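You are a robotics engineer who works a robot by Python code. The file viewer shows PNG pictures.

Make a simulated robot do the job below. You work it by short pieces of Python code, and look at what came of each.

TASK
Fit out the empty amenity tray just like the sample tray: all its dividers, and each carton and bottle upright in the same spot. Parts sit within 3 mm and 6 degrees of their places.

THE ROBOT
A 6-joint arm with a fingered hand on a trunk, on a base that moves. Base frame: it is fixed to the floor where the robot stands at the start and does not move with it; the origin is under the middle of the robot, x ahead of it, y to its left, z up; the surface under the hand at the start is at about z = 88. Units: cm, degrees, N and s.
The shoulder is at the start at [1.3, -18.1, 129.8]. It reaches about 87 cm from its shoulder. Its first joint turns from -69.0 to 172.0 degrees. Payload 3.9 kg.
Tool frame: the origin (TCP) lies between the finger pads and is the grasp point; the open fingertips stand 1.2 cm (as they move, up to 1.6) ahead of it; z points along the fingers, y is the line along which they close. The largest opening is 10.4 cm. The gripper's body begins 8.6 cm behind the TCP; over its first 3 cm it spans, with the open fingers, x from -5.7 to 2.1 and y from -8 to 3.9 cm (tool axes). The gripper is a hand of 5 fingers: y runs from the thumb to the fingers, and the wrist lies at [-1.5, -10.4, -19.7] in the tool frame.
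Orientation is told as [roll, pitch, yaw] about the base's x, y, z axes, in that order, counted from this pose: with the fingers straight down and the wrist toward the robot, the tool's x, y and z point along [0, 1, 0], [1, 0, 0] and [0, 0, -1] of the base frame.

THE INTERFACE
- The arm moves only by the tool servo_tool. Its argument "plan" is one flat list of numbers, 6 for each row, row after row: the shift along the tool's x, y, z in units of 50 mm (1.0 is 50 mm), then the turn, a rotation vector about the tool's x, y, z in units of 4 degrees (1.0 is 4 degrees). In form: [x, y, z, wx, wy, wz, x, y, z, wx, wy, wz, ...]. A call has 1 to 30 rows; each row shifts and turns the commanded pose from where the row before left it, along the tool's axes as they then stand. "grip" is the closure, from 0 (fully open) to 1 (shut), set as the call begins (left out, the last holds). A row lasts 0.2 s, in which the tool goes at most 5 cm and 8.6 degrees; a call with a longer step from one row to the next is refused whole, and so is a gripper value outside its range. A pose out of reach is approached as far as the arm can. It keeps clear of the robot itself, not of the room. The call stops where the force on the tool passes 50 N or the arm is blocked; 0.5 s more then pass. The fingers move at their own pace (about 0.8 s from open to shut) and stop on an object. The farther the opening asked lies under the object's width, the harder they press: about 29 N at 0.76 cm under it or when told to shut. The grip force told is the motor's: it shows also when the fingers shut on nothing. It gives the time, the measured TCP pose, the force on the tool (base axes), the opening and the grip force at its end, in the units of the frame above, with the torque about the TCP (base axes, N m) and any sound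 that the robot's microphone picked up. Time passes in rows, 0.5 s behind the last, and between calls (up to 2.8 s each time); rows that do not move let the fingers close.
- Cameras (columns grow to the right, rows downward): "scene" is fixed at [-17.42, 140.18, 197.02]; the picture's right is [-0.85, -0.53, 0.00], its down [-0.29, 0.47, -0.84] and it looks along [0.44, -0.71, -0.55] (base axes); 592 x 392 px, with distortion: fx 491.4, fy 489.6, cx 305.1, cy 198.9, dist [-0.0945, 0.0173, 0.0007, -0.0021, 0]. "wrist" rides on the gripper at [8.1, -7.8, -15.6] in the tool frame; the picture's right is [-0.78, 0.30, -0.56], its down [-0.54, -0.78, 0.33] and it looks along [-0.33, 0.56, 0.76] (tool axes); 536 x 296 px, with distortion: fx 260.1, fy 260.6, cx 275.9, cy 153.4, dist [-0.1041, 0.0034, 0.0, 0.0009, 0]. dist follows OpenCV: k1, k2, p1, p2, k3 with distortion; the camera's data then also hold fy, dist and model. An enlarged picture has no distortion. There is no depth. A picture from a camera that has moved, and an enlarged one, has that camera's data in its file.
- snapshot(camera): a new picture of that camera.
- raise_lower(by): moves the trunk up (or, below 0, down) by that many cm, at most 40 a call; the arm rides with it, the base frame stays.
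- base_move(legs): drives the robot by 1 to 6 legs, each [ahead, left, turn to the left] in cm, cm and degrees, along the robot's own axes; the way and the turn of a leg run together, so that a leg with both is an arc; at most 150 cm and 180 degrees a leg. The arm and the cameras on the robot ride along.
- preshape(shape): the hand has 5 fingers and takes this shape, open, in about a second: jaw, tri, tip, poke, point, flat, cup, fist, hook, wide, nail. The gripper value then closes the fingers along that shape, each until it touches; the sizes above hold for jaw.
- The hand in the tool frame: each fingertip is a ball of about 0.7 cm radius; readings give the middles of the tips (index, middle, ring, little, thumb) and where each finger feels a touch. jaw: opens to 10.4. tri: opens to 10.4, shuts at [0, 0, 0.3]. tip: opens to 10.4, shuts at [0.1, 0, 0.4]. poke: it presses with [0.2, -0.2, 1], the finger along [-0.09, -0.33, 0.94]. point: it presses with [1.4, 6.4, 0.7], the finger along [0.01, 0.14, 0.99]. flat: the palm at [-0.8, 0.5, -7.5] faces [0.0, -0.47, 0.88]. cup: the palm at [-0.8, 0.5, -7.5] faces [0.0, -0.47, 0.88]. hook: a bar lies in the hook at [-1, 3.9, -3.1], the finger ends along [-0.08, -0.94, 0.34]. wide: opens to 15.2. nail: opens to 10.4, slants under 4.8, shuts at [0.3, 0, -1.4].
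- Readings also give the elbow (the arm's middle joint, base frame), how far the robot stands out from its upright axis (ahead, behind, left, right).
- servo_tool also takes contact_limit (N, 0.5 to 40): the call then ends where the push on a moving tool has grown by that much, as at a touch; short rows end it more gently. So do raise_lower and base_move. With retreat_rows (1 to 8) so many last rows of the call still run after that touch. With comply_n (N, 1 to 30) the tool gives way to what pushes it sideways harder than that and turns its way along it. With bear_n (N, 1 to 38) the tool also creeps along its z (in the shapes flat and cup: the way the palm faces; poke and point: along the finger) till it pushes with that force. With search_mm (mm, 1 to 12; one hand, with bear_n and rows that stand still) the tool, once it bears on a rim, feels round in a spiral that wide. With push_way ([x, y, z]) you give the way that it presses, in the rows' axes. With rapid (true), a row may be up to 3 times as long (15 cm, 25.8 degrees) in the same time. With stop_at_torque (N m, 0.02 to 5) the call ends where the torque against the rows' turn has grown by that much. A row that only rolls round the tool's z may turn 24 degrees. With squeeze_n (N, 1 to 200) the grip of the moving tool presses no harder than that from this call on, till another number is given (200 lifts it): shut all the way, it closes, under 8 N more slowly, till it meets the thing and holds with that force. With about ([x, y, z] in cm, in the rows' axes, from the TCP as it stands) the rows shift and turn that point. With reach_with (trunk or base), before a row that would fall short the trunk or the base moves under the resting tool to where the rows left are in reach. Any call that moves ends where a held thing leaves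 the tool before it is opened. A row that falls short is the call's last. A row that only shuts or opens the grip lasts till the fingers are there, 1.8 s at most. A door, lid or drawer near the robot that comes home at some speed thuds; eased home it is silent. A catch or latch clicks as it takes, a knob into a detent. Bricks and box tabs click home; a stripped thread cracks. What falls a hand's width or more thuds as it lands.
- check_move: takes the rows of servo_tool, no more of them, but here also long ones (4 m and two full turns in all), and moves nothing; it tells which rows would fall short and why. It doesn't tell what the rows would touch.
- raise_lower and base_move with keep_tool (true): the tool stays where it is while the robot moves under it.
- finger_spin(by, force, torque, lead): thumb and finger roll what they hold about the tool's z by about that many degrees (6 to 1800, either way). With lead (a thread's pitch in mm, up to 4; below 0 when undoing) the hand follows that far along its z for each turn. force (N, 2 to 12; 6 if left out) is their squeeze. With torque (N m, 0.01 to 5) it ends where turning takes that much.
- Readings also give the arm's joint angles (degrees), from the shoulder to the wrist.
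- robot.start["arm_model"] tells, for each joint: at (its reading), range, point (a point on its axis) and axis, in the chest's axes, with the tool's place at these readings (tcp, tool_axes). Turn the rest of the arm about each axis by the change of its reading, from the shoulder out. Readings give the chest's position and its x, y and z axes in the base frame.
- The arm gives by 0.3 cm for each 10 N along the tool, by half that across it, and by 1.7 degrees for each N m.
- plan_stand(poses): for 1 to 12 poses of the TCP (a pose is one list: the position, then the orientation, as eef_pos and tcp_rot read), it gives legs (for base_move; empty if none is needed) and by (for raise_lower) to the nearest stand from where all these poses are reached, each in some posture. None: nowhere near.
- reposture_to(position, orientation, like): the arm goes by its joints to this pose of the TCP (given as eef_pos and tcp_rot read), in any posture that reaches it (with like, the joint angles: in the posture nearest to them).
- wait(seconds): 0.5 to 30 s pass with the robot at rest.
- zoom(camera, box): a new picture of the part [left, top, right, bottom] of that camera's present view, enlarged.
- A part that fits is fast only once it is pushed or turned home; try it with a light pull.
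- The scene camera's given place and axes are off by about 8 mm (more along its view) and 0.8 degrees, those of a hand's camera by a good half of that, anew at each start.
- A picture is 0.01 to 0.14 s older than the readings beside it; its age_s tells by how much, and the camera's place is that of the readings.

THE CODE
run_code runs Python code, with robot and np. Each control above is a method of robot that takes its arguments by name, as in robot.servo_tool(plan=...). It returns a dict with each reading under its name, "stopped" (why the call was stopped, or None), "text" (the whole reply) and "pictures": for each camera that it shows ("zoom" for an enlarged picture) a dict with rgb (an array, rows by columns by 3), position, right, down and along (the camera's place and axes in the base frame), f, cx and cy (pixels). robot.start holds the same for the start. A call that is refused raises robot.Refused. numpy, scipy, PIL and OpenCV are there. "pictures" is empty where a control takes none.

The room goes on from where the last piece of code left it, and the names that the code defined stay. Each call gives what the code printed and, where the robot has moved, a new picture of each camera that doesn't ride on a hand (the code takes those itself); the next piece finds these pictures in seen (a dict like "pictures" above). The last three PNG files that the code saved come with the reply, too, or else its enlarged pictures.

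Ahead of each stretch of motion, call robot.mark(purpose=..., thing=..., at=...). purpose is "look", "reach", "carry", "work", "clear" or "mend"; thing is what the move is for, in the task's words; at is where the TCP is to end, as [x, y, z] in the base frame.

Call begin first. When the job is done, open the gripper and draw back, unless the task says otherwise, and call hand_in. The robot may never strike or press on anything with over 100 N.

Request:
begin()

```text
The code runs in /workdir/runs/start0.
clock: 0.0
eef_pos: [46.71, -20.31, 111.76]
tcp_rot: [0.1, 0.2, 0.0]
contact_force: [0.0, -0.6, -0.2]
moment: [0.0, -0.01, 0.0]
finger_gap: 10.37
grasp_force: 0.2
shape: jaw
fingertips: [[0.6, 5.87, 0.31], [-1.13, 5.87, 0.35], [-2.76, 5.88, 0.04], [-4.26, 5.64, -1.94], [-0.03, -5.91, 0.16]]
joint angles: [36.2, 26.4, 0.0, 119.2, -150.8, 114.6, -166.3]
elbow: [20.99, -32.72, 107.67]
trunk travel left (down, up): [-40.0, 5.7]
robot x, y, heading: [0.14, -0.15, -0.3]
stands out: [54.3, 28.4, 28.4, 40.0]
chest position: [-2.5, -0.33, 129.7]
chest axes: [[0.9999, 0.0, -0.0108], [0.0, 1.0, 0.0027], [0.0108, -0.0027, 0.9999]]
at 0 s; pictures: scene
```

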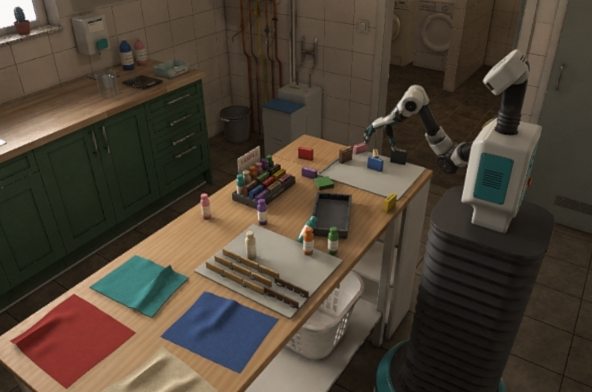

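```python
from PIL import Image
import cv2, os
print(robot.start.keys())
for k,v in robot.start.items():
    if k not in('pictures',): print(k, v)
def save(p,name,scale=1):
    im=Image.fromarray(np.asarray(p['rgb']).astype(np.uint8))
    if scale!=1: im=im.resize((int(im.width*scale),int(im.height*scale)),Image.LANCZOS)
    im.save(name)
r=robot.zoom(camera='scene',box=[180,120,440,330]); print(r['text']); z1=r['pictures']['zoom']; print({k:v for k,v in z1.items() if k!='rgb'}, z1['rgb'].shape); save(z1,'z1.png')
r=robot.snapshot(camera='wrist'); w0=r['pictures']['wrist']; print({k:v for k,v in w0.items() if k!='rgb'}); save(w0,'w0.png',2)
```

```text
dict_keys(['stopped', 'text', 'clock', 'eef_pos', 'tcp_rot', 'contact_force', 'moment', 'finger_gap', 'grasp_force', 'shape', 'fingertips', 'joint angles', 'elbow', 'trunk travel left (down, up)', 'robot x, y, heading', 'stands out', 'chest position', 'chest axes', 'pictures', 'arm_model'])
stopped None
text clock: 0.0
eef_pos: [46.71, -20.31, 111.76]
tcp_rot: [0.1, 0.2, 0.0]
contact_force: [0.0, -0.6, -0.2]
moment: [0.0, -0.01, 0.0]
finger_gap: 10.37
grasp_force: 0.2
shape: jaw
fingertips: [[0.6, 5.87, 0.31], [-1.13, 5.87, 0.35], [-2.76, 5.88, 0.04], [-4.26, 5.64, -1.94], [-0.03, -5.91, 0.16]]
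joint angles: [36.2, 26.4, 0.0, 119.2, -150.8, 114.6, -166.3]
elbow: [20.99, -32.72, 107.67]
trunk travel left (down, up): [-40.0, 5.7]
robot x, y, heading: [0.14, -0.15, -0.3]
stands out: [54.3, 28.4, 28.4, 40.0]
chest position: [-2.5, -0.33, 129.7]
chest axes: [[0.9999, 0.0, -0.0108], [0.0, 1.0, 0.0027], [0.0108, -0.0027, 0.9999]]
clock 0.0
eef_pos [46.71, -20.31, 111.76]
tcp_rot [0.1, 0.2, 0.0]
contact_force [0.0, -0.6, -0.2]
moment [0.0, -0.01, 0.0]
finger_gap 10.37
grasp_force 0.2
shape jaw
fingertips [[0.6, 5.87, 0.31], [-1.13, 5.87, 0.35], [-2.76, 5.88, 0.04], [-4.26, 5.64, -1.94], [-0.03, -5.91, 0.16]]
joint angles [36.2, 26.4, 0.0, 119.2, -150.8, 114.6, -166.3]
elbow [20.99, -32.72, 107.67]
trunk travel left (down, up) [-40.0, 5.7]
robot x, y, heading [0.14, -0.15, -0.3]
stands out [54.3, 28.4, 28.4, 40.0]
chest position [-2.5, -0.33, 129.7]
chest axes [[0.9999, 0.0, -0.0108], [0.0, 1.0, 0.0027], [0.0108, -0.0027, 0.9999]]
arm_model {'at': [36.17, 26.43, 0.0, 119.17, -150.79, 114.56, -166.29], 'range': [[-66.0, 170.0], [-23.0, 147.0], [0.0, 0.0], [2.0, 144.0], [-164.0, 164.0], [-115.0, 115.0], [-172.0, 172.0]], 'point': [[3.87, -10.81, 0.14], [3.87, -17.78, 0.15], [9.12, -22.22, -7.01], [23.79, -32.57, -21.95], [30.68, -31.61, -14.55], [38.72, -21.1, 2.41], [42.08, -21.12, -1.95]], 'axis': [[0.0, -1.0, 0.0027], [-0.8066, -0.0016, -0.591], [0.0, 0.0, 0.0], [-0.2631, -0.8945, 0.3614], [0.4464, 0.2192, 0.8676], [-0.1877, 0.9709, -0.1487], [0.6103, -0.0034, -0.7922]], 'slides': [False, False, False, False, False, False, False], 'tcp': [49.37, -19.68, -17.21], 'tool_axes': [[0.0, 1.0, -0.0042], [0.9999, 0.0, 0.0106], [0.0106, -0.0042, -0.9999]]}
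1.84 times; it has an f, cx and cy of its own
{'position': array([-17.42, 140.18, 197.02]), 'right': array([-0.8498, -0.5271,  0.    ]), 'down': array([-0.2887,  0.4655, -0.8366]), 'along': array([ 0.441 , -0.711 , -0.5478]), 'f': 903.3, 'cx': 286.1, 'cy': 147.1, 'age_s': 0.124} (393, 592, 3)
{'position': array([ 38.98, -12.15, 127.24]), 'right': array([ 0.2957, -0.7768,  0.556 ]), 'down': array([-0.7768, -0.5343, -0.3333]), 'along': array([ 0.556 , -0.3333, -0.7614]), 'f': 260.1, 'cx': 275.9, 'cy': 153.4, 'fy': 260.6, 'dist': array([-0.1041,  0.0034,  0.    ,  0.0009,  0.    ]), 'model': 'radial', 'age_s': 0.112}
at 0 s; pictures: z1.png, w0.png
```

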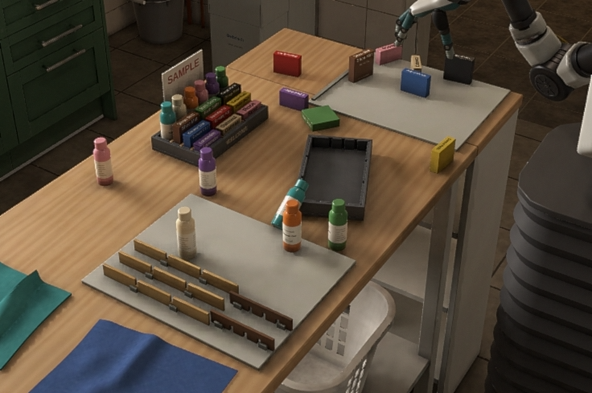

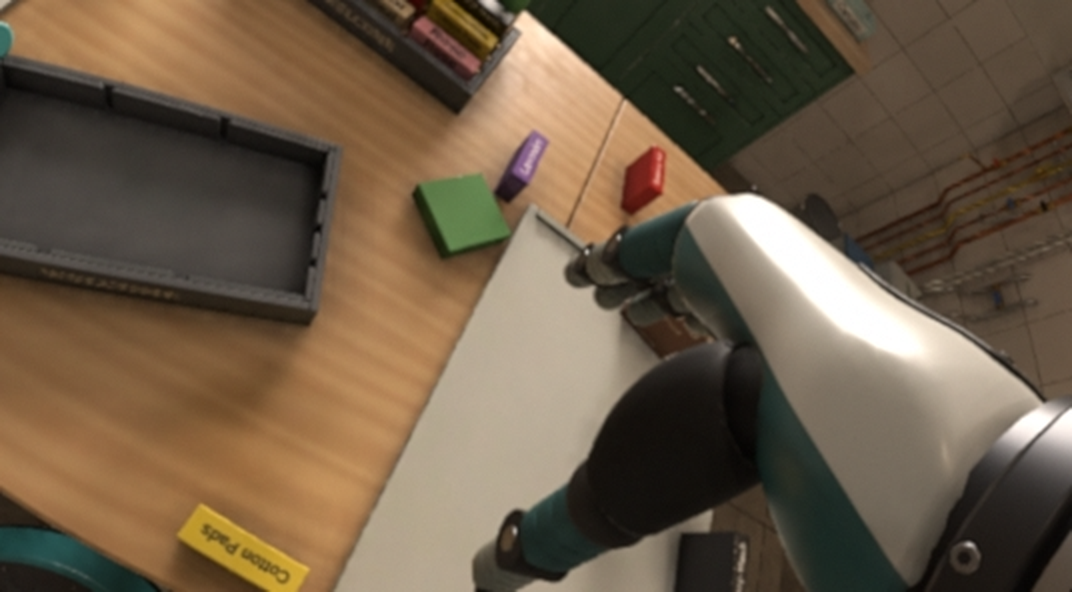

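```python
def zoom(cam,box,name,scale=2):
    r=robot.zoom(camera=cam,box=box); p=r['pictures']['zoom']; save(p,name,scale); return p
zs=zoom('scene',[222,140,312,210],'a.png'); zt=zoom('scene',[290,180,380,250],'b.png'); zd=zoom('scene',[200,238,320,318],'c.png')
print(zs['rgb'].shape,zs['f'])
```

```text
(393, 592, 3) 2736.7
at 0 s; pictures: a.png, b.png, c.png
```

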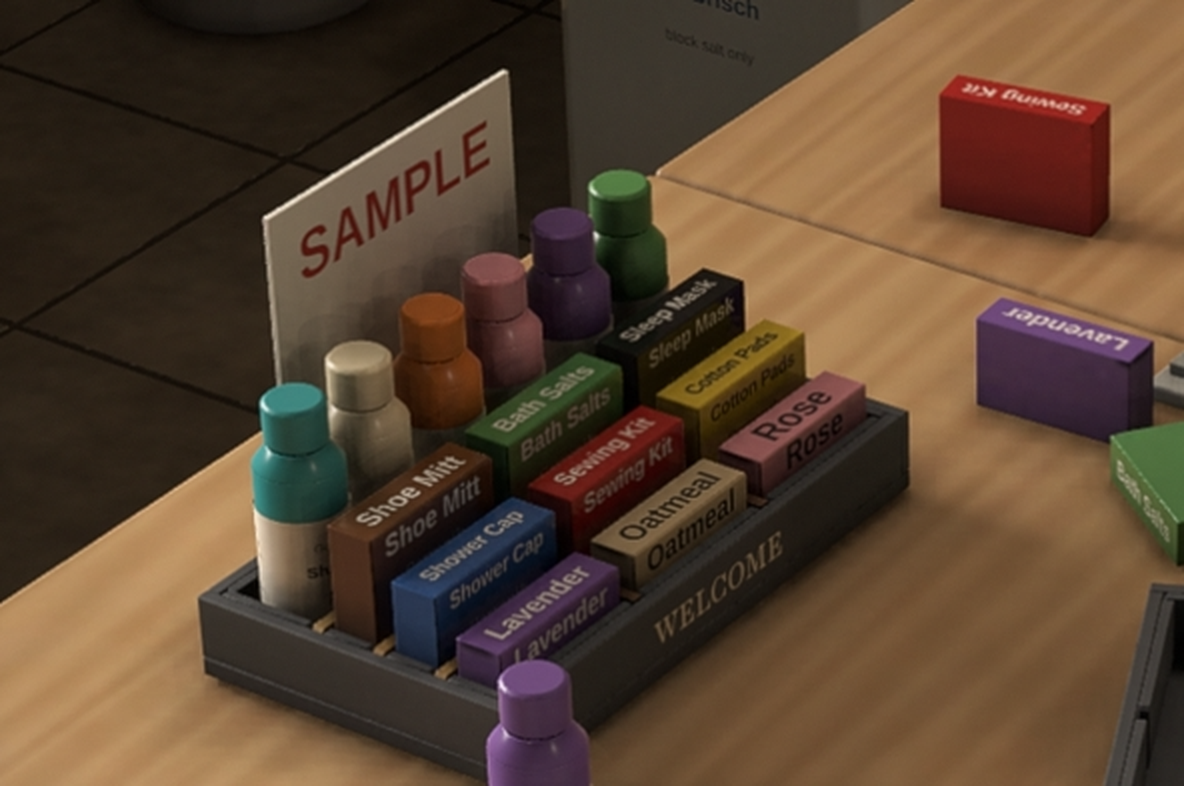

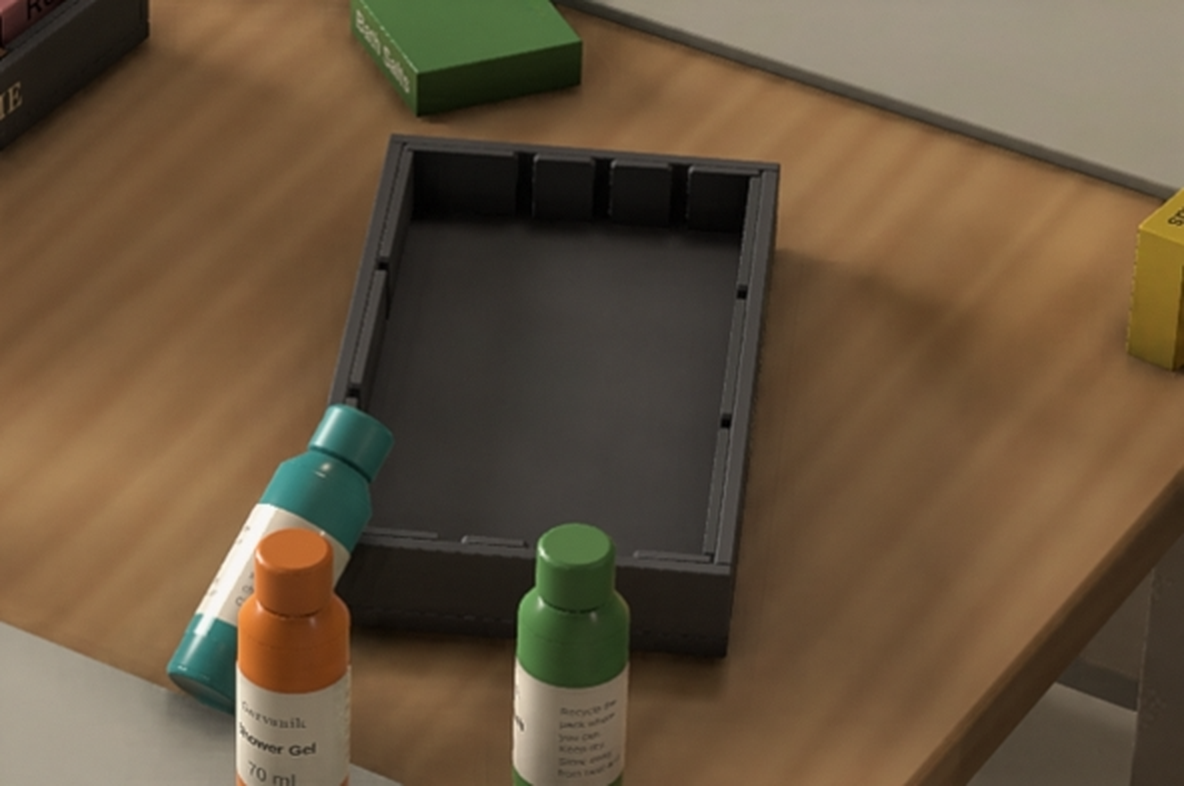

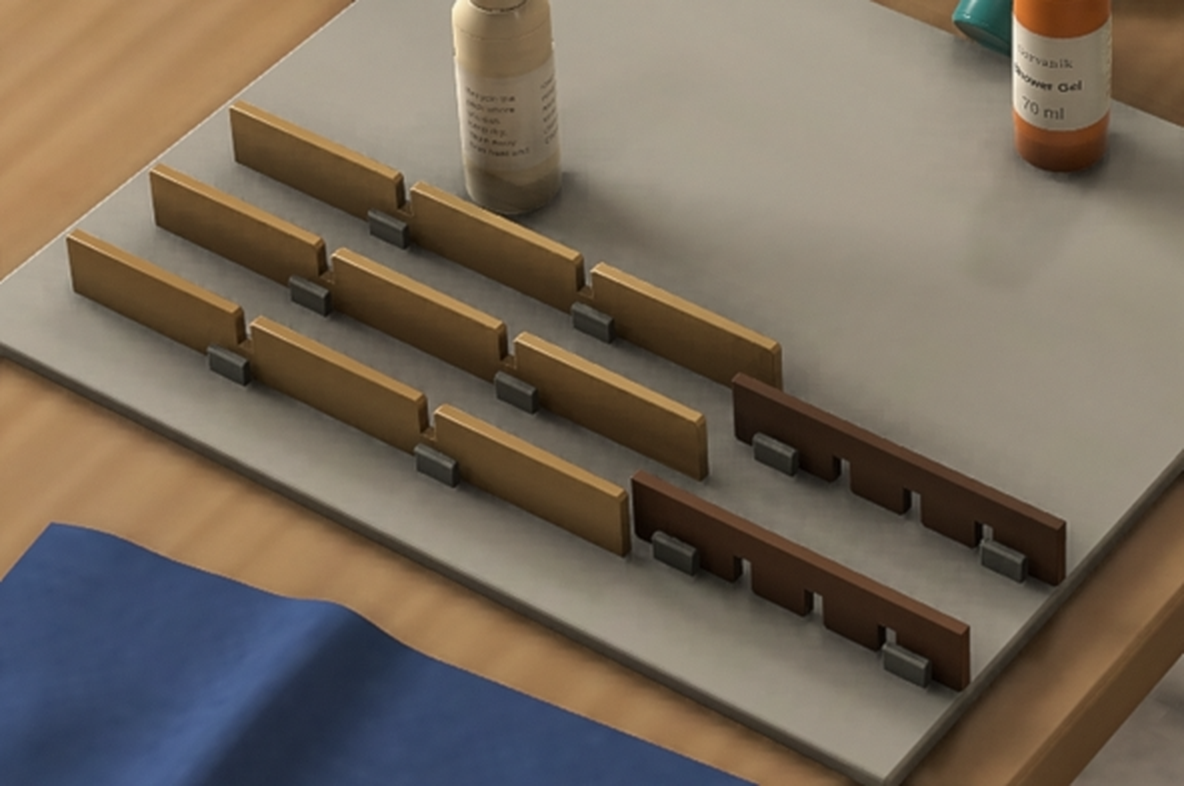

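```python
zc=zoom('scene',[325,125,425,195],'a.png'); zc2=zoom('scene',[285,135,375,200],'b.png'); zb=zoom('scene',[190,180,300,260],'c.png')
```

```text
at 0 s; pictures: a.png, b.png, c.png
```

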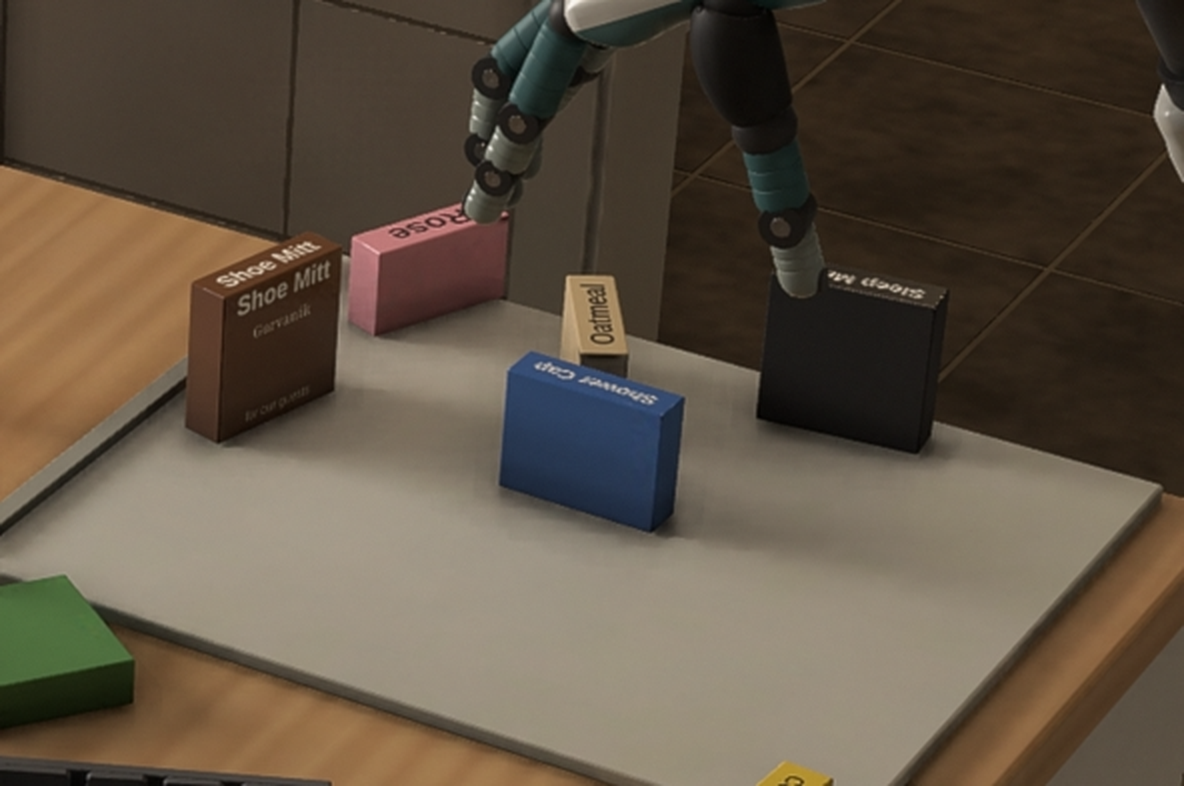

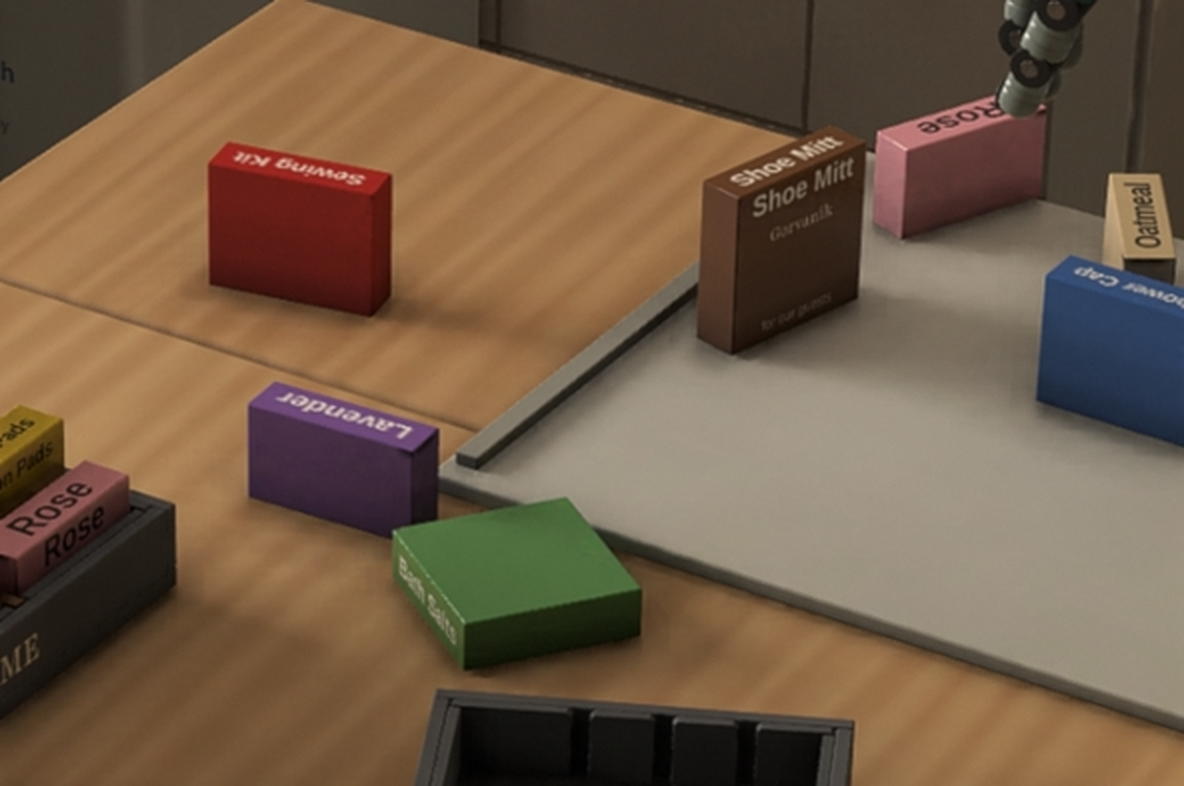

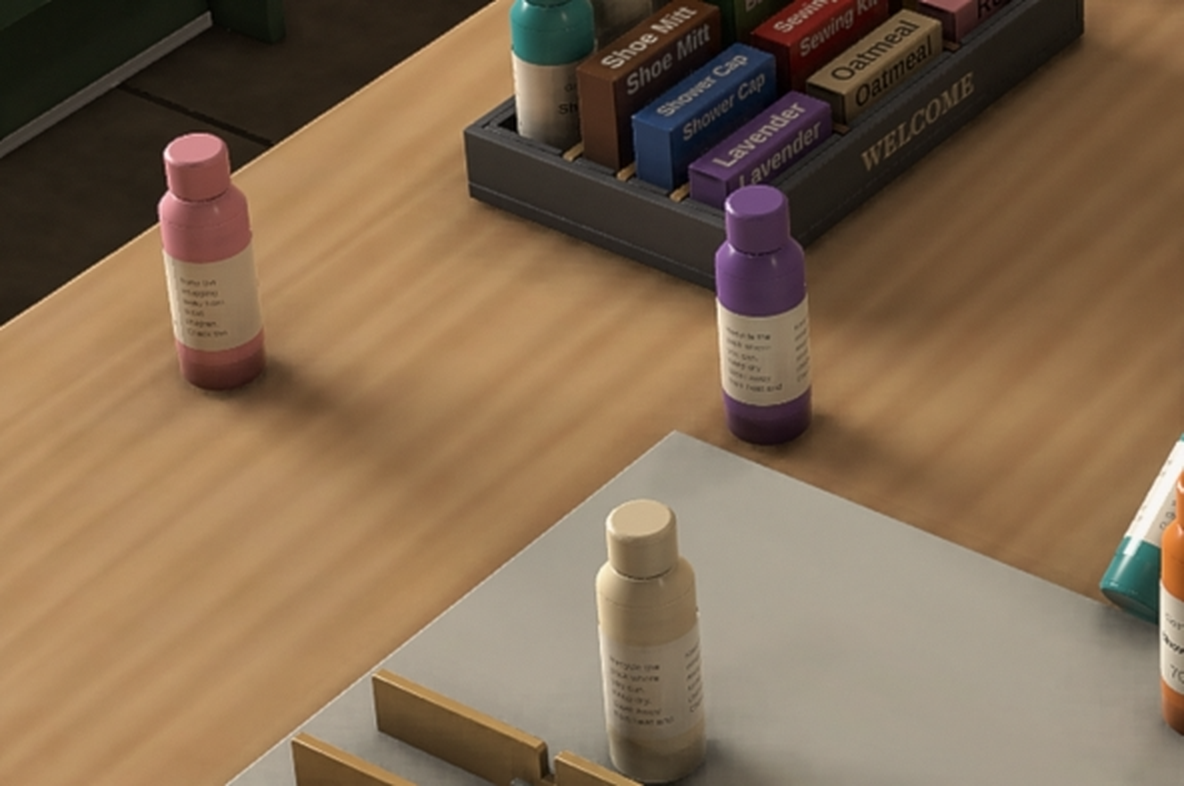

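```python
wz1=zoom('wrist',[0,10,190,170],'a.png'); wz2=zoom('wrist',[150,0,350,140],'b.png'); zb2=zoom('scene',[280,205,360,265],'c.png')
print(wz1['rgb'].shape)
```

```text
(294, 536, 3)
at 0 s; pictures: a.png, b.png, c.png
```

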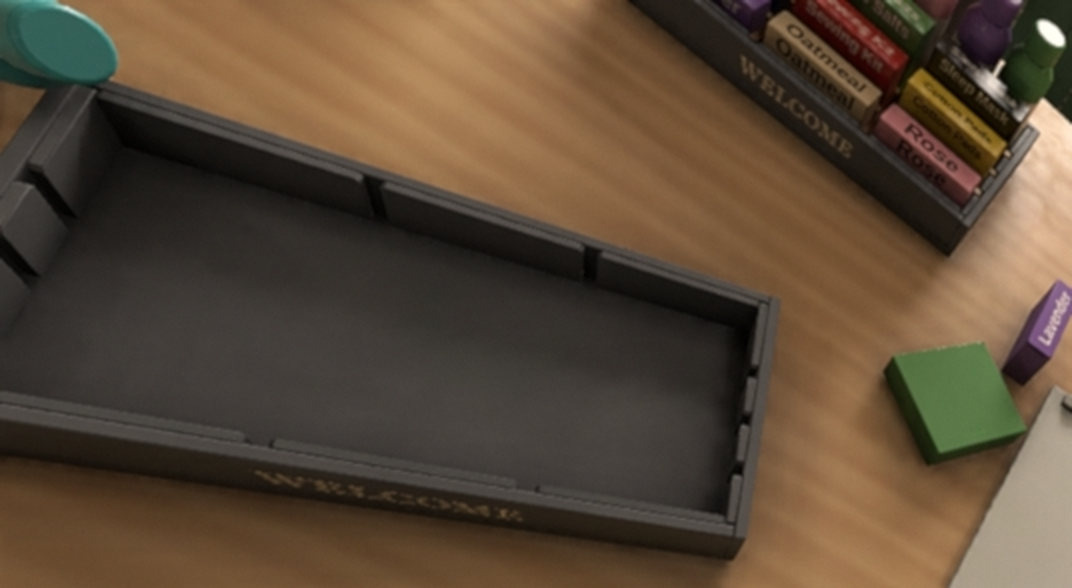

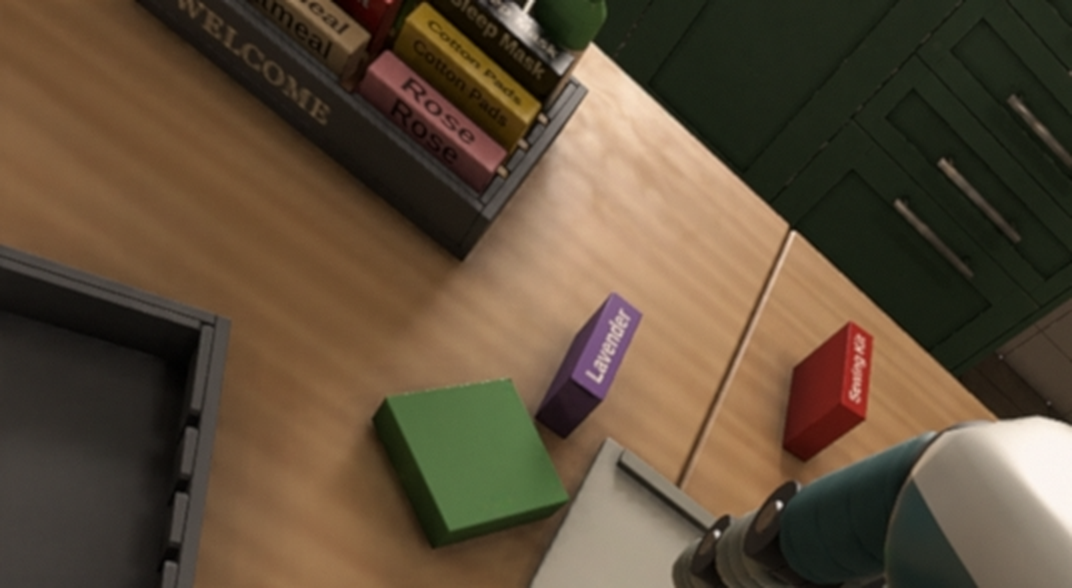

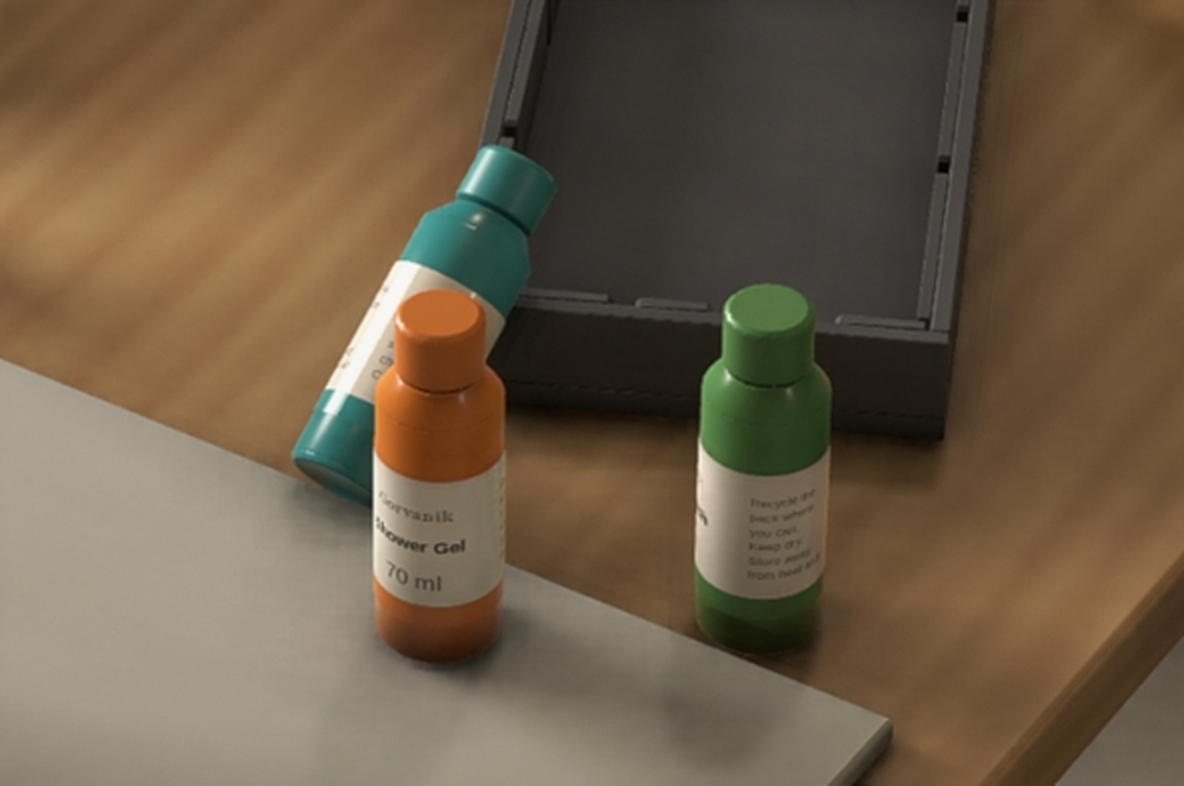

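```python
from scipy.spatial.transform import Rotation as Rot
np.set_printoptions(precision=2,suppress=True,linewidth=160)
def camR(p): return np.stack([p['right'],p['down'],p['along']],1)
def ray(p,u,v,s=2):
    u=(u+0.5)/s-0.5; v=(v+0.5)/s-0.5
    fy=p.get('fy',p['f'])
    if 'dist' in p and p['dist'] is not None:
        K=np.array([[p['f'],0,p['cx']],[0,fy,p['cy']],[0,0,1]])
        x,y=cv2.undistortPointsIter(np.array([[[u,v]]],float),K,np.array(p['dist'],float),None,None,(3,50,1e-9))[0,0]
    else: x,y=(u-p['cx'])/p['f'],(v-p['cy'])/fy
    d=camR(p)@np.array([x,y,1.]); return np.array(p['position'],float),d/np.linalg.norm(d)
def onz(p,u,v,z,s=2):
    o,d=ray(p,u,v,s); return o+d*(z-o[2])/d[2]
def tri(rays):
    A=np.zeros((3,3));b=np.zeros(3)
    for o,d in rays:
        M=np.eye(3)-np.outer(d,d);A+=M;b+=M@o
    X=np.linalg.solve(A,b)
    return X,[round(float(np.linalg.norm(np.cross(X-o,d))),2) for o,d in rays]
def proj(p,X,s=2):
    X=np.atleast_2d(X); c=(X-p['position'])@camR(p); x=c[:,0]/c[:,2]; y=c[:,1]/c[:,2]
    if 'dist' in p and p['dist'] is not None:
        k1,k2,p1,p2,k3=p['dist']; r2=x*x+y*y; f=1+k1*r2+k2*r2**2+k3*r2**3
        x,y=x*f+2*p1*x*y+p2*(r2+2*x*x), y*f+p1*(r2+2*y*y)+2*p2*x*y
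    u=p['f']*x+p['cx']; v=p.get('fy',p['f'])*y+p['cy']
    return np.stack([(u+0.5)*s-0.5,(v+0.5)*s-0.5],1)
print('tray far-right top',tri([ray(zt,391,134),ray(wz1,779,298)]))
print('tray near-right top',tri([ray(zt,779,164),ray(wz1,745,537)]))
print('green top corners')
for a,b in [((393,531),(386,398)),((464,622),(447,530)),((641,590),(569,500)),((567,498),(511,379))]: pass
print(tri([ray(zc2,393,531),ray(wz2,511,379)]),tri([ray(zc2,464,622),ray(wz2,386,398)]),tri([ray(zc2,641,590),ray(wz2,447,530)]),tri([ray(zc2,567,498),ray(wz2,569,500)]))
print('green bottom',tri([ray(zc2,466,669),ray(wz2,373,419)]),tri([ray(zc2,640,634),ray(wz2,433,547)]))
print('sample corner',tri([ray(zs,908,409),ray(wz2,482,221)]),tri([ray(zs,908,484),ray(wz2,461,259)]))
print('red',tri([ray(zc2,226,143),ray(wz2,872,336)]),tri([ray(zc2,374,316),ray(wz2,783,441)]))
for n,(p,u,v) in dict(trayNL=(zt,725,656),pink=(zb,222,365),purple=(zb,769,420),cream=(zb,657,757),orange=(zb2,438,625),green=(zb2,760,617),L1a=(zd,235,160),L1b=(zd,780,395),L2a=(zd,155,224),L2b=(zd,702,480),L3a=(zd,73,291),L3b=(zd,623,556),C1a=(zd,735,437),C1b=(zd,1058,585),C2a=(zd,635,537),C2b=(zd,962,690)).items():
    print(n,onz(p,u,v,88))
```

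```text
tray far-right top (array([67.28, -5.5 , 90.21]), [0.09, 0.09])
tray near-right top (array([ 54.23, -11.34,  89.98]), [0.14, 0.14])
green top corners
(array([ 75.87, -16.8 ,  88.14]), [0.27, 0.27]) (array([ 70.17, -12.34,  88.31]), [0.1, 0.1]) (array([ 66.08, -17.79,  88.09]), [0.08, 0.08]) (array([ 71.8 , -22.39,  87.94]), [0.23, 0.23])
green bottom (array([ 70.14, -12.4 ,  86.38]), [0.15, 0.15]) (array([ 66.12, -17.89,  86.2 ]), [0.09, 0.09])
sample corner (array([ 81.6 , -11.32,  90.26]), [0.16, 0.16]) (array([ 81.85, -11.48,  86.88]), [0.31, 0.31])
red (array([ 94.12, -34.36,  91.72]), [0.68, 0.68]) (array([ 86.91, -33.5 ,  86.46]), [0.71, 0.71])
trayNL [43.67 12.99 88.  ]
pink [95.6  29.51 88.  ]
purple [75.12 21.14 88.  ]
cream [66.61 39.59 88.  ]
orange [51.35 27.26 88.  ]
green [44.21 22.44 88.  ]
L1a [76.   43.55 88.  ]
L1b [52.51 43.43 88.  ]
L2a [76.13 47.75 88.  ]
L2b [52.39 48.15 88.  ]
L3a [76.2  51.95 88.  ]
L3b [52.53 52.37 88.  ]
C1a [52.63 45.9  88.  ]
C1b [39.93 46.08 88.  ]
C2a [52.71 51.46 88.  ]
C2b [40.09 51.56 88.  ]
at 0 s; pictures: none, as the robot has not moved
```

```python
from scipy.optimize import least_squares
AM=robot.start['arm_model']
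JI=[0,1,3,4,5,6]
Q0=np.array(AM['at'])[JI]; RNG=np.array(AM['range'])[JI]; PT=np.array(AM['point'])[JI]; AX=np.array(AM['axis'])[JI]; AX/=np.linalg.norm(AX,axis=1)[:,None]
R0=np.array([[0,1,0],[1,0,0],[0,0,-1.]]).T
def rpy2R(rpy): return Rot.from_euler('xyz',rpy,degrees=True).as_matrix()@R0
def R2rpy(R): return Rot.from_matrix(R@R0.T).as_euler('xyz',degrees=True)
TA=np.array(AM['tool_axes']).T; u_,s_,v_=np.linalg.svd(TA); TA=u_@v_
def rodr(a,t):
    K=np.array([[0,-a[2],a[1]],[a[2],0,-a[0]],[-a[1],a[0],0]]); return np.eye(3)+np.sin(t)*K+(1-np.cos(t))*K@K
def fk(q,full=False):
    R=np.eye(3);t=np.zeros(3);pts=[];axs=[]
    for i in range(6):
        pts.append(R@PT[i]+t);axs.append(R@AX[i])
        Ri=rodr(AX[i],np.radians(q[i]-Q0[i])); t=t+R@(PT[i]-Ri@PT[i]); R=R@Ri
    p=R@np.array(AM['tcp'])+t
    return (p,R@TA,np.array(pts),np.array(axs)) if full else (p,R@TA)
def chest(base,dz=0):
    Rz=rodr([0,0,1],np.radians(base[2])); return np.array([base[0],base[1],129.7+dz])+Rz@np.array([-2.64,-0.18,0]),Rz
def ik(p,R,base,dz=0,q0=None,it=60):
    c,Rc=chest(base,dz); pt=Rc.T@(np.array(p)-c); Rt=Rc.T@R; q=np.array(Q0 if q0 is None else q0,float)
    for k in range(it):
        pp,RR,pts,axs=fk(q,True); e=np.r_[pt-pp,20*Rot.from_matrix(Rt@RR.T).as_rotvec()]
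        if np.linalg.norm(e)<1e-2: break
        J=np.vstack([np.cross(axs,pp-pts).T,20*axs.T]); dq=np.degrees(J.T@np.linalg.solve(J@J.T+0.5*np.eye(6),e))
        m=np.abs(dq).max(); q+=dq*min(1,15/m)
    return q,np.linalg.norm(e)
def margin(q): return np.min(np.r_[q-RNG[:,0],RNG[:,1]-q])
print(rpy2R([0.1,0.2,0]), ik([46.71,-20.31,111.76],rpy2R([0.1,0.2,0]),[0.14,-0.15,-0.3]))
for dz in (0,5.5):
  for base in ([0,0,0],[4,15,0],[4,0,30],[4,-15,30],[4,20,-20]):
    print('base',base,dz)
    q,e=ik([55.5,3,92],rpy2R([0,0,0]),base,dz)
    for sgn in (1,-1):
        qq=q.copy(); out=[]
        for yaw in range(0,sgn*200,sgn*12):
            qq,e=ik([55.5,3,92],rpy2R([0,0,yaw]),base,dz,qq)
            out.append(f"{yaw}:{margin(qq):.0f}" if e<0.1 else f"{yaw}:X")
        print('  ',' '.join(out))
    print('   q at 0',q)
```

```text
[[ 0.  1. -0.]
 [ 1.  0.  0.]
 [ 0. -0. -1.]] (array([  35.3 ,   26.72,  118.58, -150.14,  113.81, -166.31]), np.float64(0.007487730549991132))
base [0, 0, 0] 0
   0:-37 12:-26 24:-30 36:-41 48:-52 60:-64 72:-75 84:-87 96:-99 108:-112 120:X 132:X 144:X 156:X 168:X 180:X 192:X
   0:-37 -12:-49 -24:-59 -36:-68 -48:-74 -60:-77 -72:-76 -84:-71 -96:X -108:X -120:X -132:X -144:X -156:X -168:X -180:X -192:X
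   q at 0 [  23.    -21.54   89.52 -201.45   75.61 -179.76]
base [4, 15, 0] 0
   0:-13 12:-17 24:-29 36:-41 48:-53 60:-66 72:-78 84:-90 96:-102 108:-114 120:-126 132:-138 144:-151 156:-163 168:-175 180:-187 192:-199
   0:-13 -12:-24 -24:-36 -36:-47 -48:-57 -60:-65 -72:-70 -84:-73 -96:-73 -108:-69 -120:-63 -132:-55 -144:-44 -156:-34 -168:-24 -180:-16 -192:-8
   q at 0 [  16.45    3.31  103.9  -176.75   83.38 -179.12]
base [4, 0, 30] 0
   0:-17 12:-6 24:5 36:-4 48:-18 60:-33 72:-48 84:-61 96:-74 108:-87 120:-98 132:-110 144:-122 156:-134 168:-147 180:-160 192:-174
   0:-17 -12:-28 -24:-38 -36:-48 -48:-55 -60:-60 -72:-63 -84:-62 -96:-58 -108:-51 -120:-42 -132:-30 -144:-26 -156:-23 -168:-20 -180:-17 -192:-13
   q at 0 [   9.3    18.1   115.51 -180.73   92.92 -148.01]
base [4, -15, 30] 0
   0:-44 12:-33 24:-22 36:-13 48:-24 60:-36 72:-48 84:-61 96:-73 108:-85 120:-97 132:-109 144:-122 156:-135 168:-149 180:X 192:X
   0:-44 -12:-54 -24:-63 -36:-69 -48:-72 -60:-72 -72:-69 -84:-63 -96:-54 -108:-44 -120:X -132:X -144:X -156:X -168:X -180:X -192:6
   q at 0 [  19.86  -11.19  100.85 -208.3    86.95 -156.4 ]
base [4, 20, -20] 0
   0:-27 12:-37 24:-48 36:-60 48:-71 60:-82 72:-94 84:-106 96:-119 108:X 120:X 132:X 144:X 156:X 168:X 180:X 192:X
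   0:-27 -12:-29 -24:-40 -36:-51 -48:-62 -60:-70 -72:-76 -84:-79 -96:-78 -108:-73 -120:-64 -132:X -144:X -156:X -168:X -180:X -192:X
   q at 0 [  22.65  -13.92   90.32 -181.63   77.99 -198.79]
base [0, 0, 0] 5.5
   0:-36 12:-25 24:-31 36:-43 48:-56 60:-68 72:-80 84:-93 96:-106 108:X 120:X 132:X 144:X 156:X 168:X 180:X 192:X
   0:-36 -12:-48 -24:-58 -36:-67 -48:-72 -60:-75 -72:-73 -84:X -96:X -108:X -120:X -132:X -144:X -156:X -168:X -180:X -192:X
   q at 0 [  21.1   -19.49   82.47 -200.27   67.07 -177.24]
base [4, 15, 0] 5.5
   0:-13 12:-19 24:-32 36:-46 48:-59 60:-72 72:-84 84:-96 96:-108 108:-120 120:-132 132:-145 144:X 156:X 168:X 180:X 192:X
   0:-13 -12:-24 -24:-35 -36:-46 -48:-55 -60:-62 -72:-67 -84:-69 -96:-68 -108:-64 -120:-58 -132:-49 -144:-39 -156:X -168:X -180:X -192:X
   q at 0 [  13.14    2.94   97.46 -177.07   73.65 -179.55]
base [4, 0, 30] 5.5
   0:-19 12:-9 24:2 36:-8 48:-23 60:-39 72:-54 84:-68 96:-81 108:-93 120:-105 132:-117 144:-129 156:-141 168:-153 180:-165 192:-177
   0:-19 -12:-29 -24:-39 -36:-47 -48:-53 -60:-57 -72:-58 -84:-57 -96:-52 -108:-46 -120:-37 -132:-28 -144:-18 -156:-14 -168:-11 -180:-8 -192:-5
   q at 0 [   5.38   15.82  109.44 -183.29   83.1  -147.48]
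base [4, -15, 30] 5.5
   0:-44 12:-33 24:-22 36:-14 48:-26 60:-40 72:-53 84:-66 96:-79 108:-91 120:-103 132:-116 144:-129 156:X 168:X 180:X 192:X
   0:-44 -12:-53 -24:-61 -36:-66 -48:-68 -60:-68 -72:-64 -84:-58 -96:-48 -108:X -120:X -132:X -144:X -156:X -168:X -180:X -192:X
   q at 0 [  17.23  -10.05   94.22 -207.61   78.66 -152.35]
base [4, 20, -20] 5.5
   0:-27 12:-40 24:-52 36:-64 48:-76 60:-88 72:-100 84:-113 96:X 108:X 120:X 132:X 144:X 156:X 168:X 180:X 192:X
   0:-27 -12:-27 -24:-39 -36:-50 -48:-60 -60:-69 -72:-74 -84:-76 -96:-74 -108:-68 -120:X -132:X -144:X -156:X -168:X -180:X -192:X
   q at 0 [  20.32  -12.63   83.29 -180.22   68.68 -199.27]
at 0 s; pictures: none, as the robot has not moved
```

```python
QB=np.array([36.2,26.4,119.2,29.2,-114.6,13.7])
print(fk(QB),fk(Q0))
for dz in (0,5.5):
  for base in ([0,0,0],[4,15,0],[4,0,30],[4,-15,30],[4,20,-20],[4,35,0]):
    print('base',base,dz)
    q,e=ik([55.5,3,92],rpy2R([0,0,0]),base,dz,QB)
    for sgn in (1,-1):
        qq=q.copy(); out=[]
        for yaw in range(0,sgn*200,sgn*12):
            qq,e=ik([55.5,3,92],rpy2R([0,0,yaw]),base,dz,qq)
            out.append(f"{yaw}:{margin(qq):.0f}" if e<0.1 else f"{yaw}:X")
        print('  ',' '.join(out))
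    print('   q at 0',q)
def rows_between(p0,Ra,p1,Rb,n):
    rv=Rot.from_matrix(Ra.T@Rb).as_rotvec()/n; rows=[];R=Ra.copy()
    for i in range(n):
        rows+= list(R.T@(np.array(p1)-p0)/n/5)+list(np.degrees(rv)/4); R=R@Rot.from_rotvec(rv).as_matrix()
    return [float(x) for x in rows]
p0=np.array(robot.start['eef_pos']);Ra=rpy2R(robot.start['tcp_rot'])
print(robot.check_move(plan=rows_between(p0,Ra,[55,3,105],rpy2R([0,0,24]),8))['text'])
print(robot.plan_stand(poses=[[64,44,90,0,0,90],[56,3,90,0,0,24]])['text'])
```

```text
(array([ 51.68, -31.64, -15.35]), array([[-0.  ,  1.  ,  0.01],
       [ 1.  ,  0.  , -0.  ],
       [-0.  ,  0.01, -1.  ]])) (array([ 49.37, -19.68, -17.21]), array([[ 0.  ,  1.  ,  0.01],
       [ 1.  ,  0.  , -0.  ],
       [-0.  ,  0.01, -1.  ]]))
base [0, 0, 0] 0
   0:-14 12:-11 24:-9 36:-5 48:-2 60:1 72:3 84:5 96:6 108:7 120:X 132:X 144:X 156:X 168:X 180:X 192:X
   0:-14 -12:-15 -24:-15 -36:-15 -48:-15 -60:-14 -72:-13 -84:-11 -96:X -108:X -120:X -132:X -144:X -156:X -168:X -180:X -192:X
   q at 0 [ 23.95 -36.56  76.67 -39.16 -66.44   8.66]
base [4, 15, 0] 0
   0:3 12:6 24:11 36:15 48:18 60:16 72:12 84:7 96:2 108:-3 120:-6 132:-9 144:-10 156:-9 168:-8 180:-6 192:-7
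   0:3 -12:-1 -24:-3 -36:-4 -48:-5 -60:-5 -72:-4 -84:-3 -96:-2 -108:-1 -120:-3 -132:-6 -144:-8 -156:-8 -168:-10 -180:-22 -192:-34
   q at 0 [ 16.6  -20.44 100.43 -19.34 -79.47  -3.62]
base [4, 0, 30] 0
   0:13 12:17 24:21 36:27 48:28 60:27 72:25 84:21 96:16 108:10 120:3 132:-4 144:-11 156:-17 168:-21 180:-24 192:-26
   0:13 -12:10 -24:8 -36:7 -48:7 -60:8 -72:3 -84:-3 -96:-9 -108:-14 -120:-19 -132:-22 -144:-24 -156:-26 -168:-35 -180:-52 -192:-67
   q at 0 [  9.48 -10.46 109.65 -27.03 -84.93  22.75]
base [4, -15, 30] 0
   0:-4 12:-3 24:-0 36:3 48:7 60:10 72:14 84:17 96:16 108:12 120:7 132:3 144:-0 156:-2 168:-1 180:X 192:X
   0:-4 -12:-5 -24:-5 -36:-5 -48:-4 -60:-3 -72:-2 -84:-0 -96:0 -108:3 -120:X -132:X -144:X -156:X -168:X -180:X -192:-56
   q at 0 [ 20.85 -27.37  85.75 -45.85 -75.38  31.66]
base [4, 20, -20] 0
   0:-10 12:-6 24:-3 36:0 48:3 60:5 72:6 84:7 96:7 108:7 120:X 132:X 144:X 156:X 168:X 180:X 192:X
   0:-10 -12:-12 -24:-14 -36:-16 -48:-16 -60:-16 -72:-15 -84:-14 -96:-13 -108:-11 -120:-10 -132:X -144:X -156:X -168:X -180:X -192:X
   q at 0 [ 22.96 -32.54  85.43 -20.67 -73.68 -17.06]
base [4, 35, 0] 0
   0:35 12:36 24:35 36:32 48:28 60:22 72:15 84:8 96:2 108:-2 120:-4 132:X 144:X 156:X 168:X 180:X 192:-24
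   0:35 -12:34 -24:33 -36:29 -48:26 -60:24 -72:20 -84:15 -96:10 -108:5 -120:1 -132:-3 -144:-5 -156:-6 -168:-3 -180:X -192:X
   q at 0 [ 15.22  18.33 102.09  17.39 -79.78   3.91]
base [0, 0, 0] 5.5
   0:-10 12:-9 24:-6 36:-3 48:-0 60:2 72:5 84:6 96:7 108:8 120:X 132:X 144:X 156:X 168:X 180:X 192:X
   0:-10 -12:-12 -24:-12 -36:-12 -48:-12 -60:-11 -72:-10 -84:X -96:X -108:X -120:X -132:X -144:X -156:X -168:X -180:X -192:X
   q at 0 [ 22.06 -33.44  69.83 -38.41 -58.69  12.87]
base [4, 15, 0] 5.5
   0:5 12:8 24:12 36:15 48:18 60:21 72:19 84:14 96:9 108:5 120:3 132:2 144:5 156:X 168:X 180:X 192:X
   0:5 -12:2 -24:-0 -36:-2 -48:-2 -60:-3 -72:-2 -84:-1 -96:-0 -108:1 -120:2 -132:4 -144:5 -156:X -168:X -180:X -192:X
   q at 0 [ 13.31 -18.42  94.23 -17.78 -70.38  -1.37]
base [4, 0, 30] 5.5
   0:14 12:17 24:22 36:26 48:31 60:35 72:32 84:28 96:22 108:15 120:8 132:2 144:-4 156:-9 168:-13 180:-15 192:-16
   0:14 -12:11 -24:9 -36:9 -48:8 -60:9 -72:9 -84:3 -96:-2 -108:-7 -120:-11 -132:-13 -144:-15 -156:-17 -168:-31 -180:-45 -192:-59
   q at 0 [  5.64  -9.25 103.12 -26.43 -75.58  27.19]
base [4, -15, 30] 5.5
   0:-2 12:-0 24:2 36:5 48:8 60:11 72:15 84:17 96:19 108:19 120:15 132:11 144:9 156:12 168:X 180:X 192:X
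   0:-2 -12:-3 -24:-3 -36:-3 -48:-2 -60:-1 -72:-0 -84:1 -96:X -108:X -120:X -132:X -144:X -156:X -168:X -180:X -192:X
   q at 0 [ 18.24 -24.86  79.2  -45.26 -68.1   37.25]
base [4, 20, -20] 5.5
   0:-7 12:-4 24:-1 36:2 48:5 60:6 72:7 84:8 96:8 108:X 120:X 132:X 144:X 156:X 168:X 180:X 192:X
   0:-7 -12:-9 -24:-11 -36:-12 -48:-13 -60:-12 -72:-12 -84:-11 -96:-10 -108:-9 -120:X -132:X -144:X -156:X -168:X -180:X -192:X
   q at 0 [ 20.6  -29.76  79.12 -18.56 -65.3  -15.68]
base [4, 35, 0] 5.5
   0:39 12:43 24:42 36:38 48:33 60:27 72:20 84:14 96:10 108:9 120:X 132:X 144:X 156:X 168:X 180:X 192:X
   0:39 -12:35 -24:32 -36:28 -48:26 -60:24 -72:22 -84:21 -96:17 -108:12 -120:8 -132:6 -144:6 -156:X -168:X -180:X -192:X
   q at 0 [ 12.75  16.23  95.26  15.78 -70.86   1.6 ]
would fall short: row 2, 3, 4, 5, 6, 7, 8 (row 2: joint 5, 6 at its end (1 is at the shoulder); short by 2.3 cm and 2.0 degrees; no clear posture reaches the last pose from here; it does with the base -7.1 cm ahead and 7.1 to the left and the trunk moved by -15.0; it does with the tool turned by [14.0, 6.0, 0.0] degrees about the base axes; with reach_with the robot looks for a place from which the rows are in reach)
fingertips at the last pose, as now bent (base frame): [[60.0, 6.1, 104.8], [60.7, 4.5, 104.7], [61.4, 3.0, 105.1], [61.8, 1.5, 107.0], [49.5, 0.7, 104.9]]
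legs: [[7.5, 37.5, 0.0]]
by: -20.0
at 0 s; pictures: scene
```

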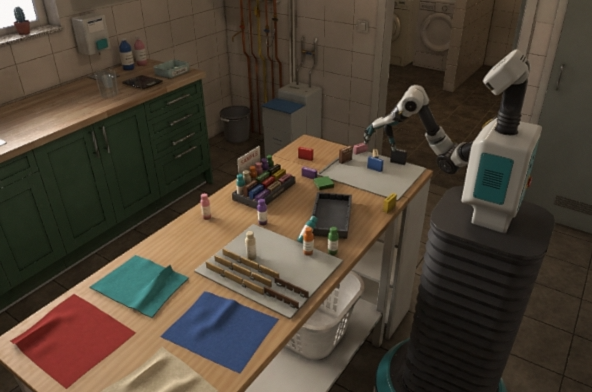

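```python
import time, pickle
def mosaic(cam,box,mag):
    W,H=(536,296) if cam=='wrist' else (592,392)
    tw,th=W/mag,H/mag
    nx=int(np.ceil((box[2]-box[0]-tw)/(tw*0.88)-1e-6))+1; ny=int(np.ceil((box[3]-box[1]-th)/(th*0.85)-1e-6))+1
    xs=np.linspace(box[0],max(box[0],box[2]-tw),max(nx,1)); ys=np.linspace(box[1],max(box[1],box[3]-th),max(ny,1))
    T=[robot.zoom(camera=cam,box=[float(x),float(y),float(min(W,x+tw)),float(min(H,y+th))])['pictures']['zoom'] for y in ys for x in xs]
    F=(260.1 if cam=='wrist' else 491.4)*mag
    ex=np.array([[(-t['cx'])/t['f'],(-t['cy'])/t['f'],(t['rgb'].shape[1]-1-t['cx'])/t['f'],(t['rgb'].shape[0]-1-t['cy'])/t['f']] for t in T])
    cx,cy=-ex[:,0].min()*F,-ex[:,1].min()*F; w,h=int(ex[:,2].max()*F+cx)+1,int(ex[:,3].max()*F+cy)+1
    acc=np.zeros((h,w,3),np.float32);ww=np.zeros((h,w),np.float32)
    for t in T:
        s=F/t['f']; M=np.array([[s,0,cx-s*t['cx']],[0,s,cy-s*t['cy']]]); hh,wd=t['rgb'].shape[:2]
        wt=np.minimum.outer(np.minimum(np.arange(hh),np.arange(hh)[::-1]),np.minimum(np.arange(wd),np.arange(wd)[::-1])).astype(np.float32).clip(0,20)
        wt=cv2.warpAffine(wt,M,(w,h)); acc+=cv2.warpAffine(t['rgb'].astype(np.float32),M,(w,h),flags=cv2.INTER_CUBIC,borderMode=cv2.BORDER_REPLICATE)*wt[...,None]; ww+=wt
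    out={k:T[0][k] for k in('position','right','down','along')}; out.update(f=F,cx=cx,cy=cy,rgb=(acc/np.maximum(ww,1e-3)[...,None]).clip(0,255).astype(np.uint8),cam=cam,n=len(T))
    return out
t=time.time()
W0=mosaic('wrist',[0,0,400,296],4); print(time.time()-t,W0['n'],W0['rgb'].shape)
S0=mosaic('scene',[185,125,445,325],6); print(time.time()-t,S0['n'],S0['rgb'].shape)
W0['tcp']=(np.array(robot.start['eef_pos']),rpy2R(robot.start['tcp_rot']))
save(W0,'a.png');save(S0,'b.png')
```

```text
18.150009870529175 20 (1575, 2040, 3)
28.23894166946411 12 (1221, 1585, 3)
at 0 s; pictures: b.png
```

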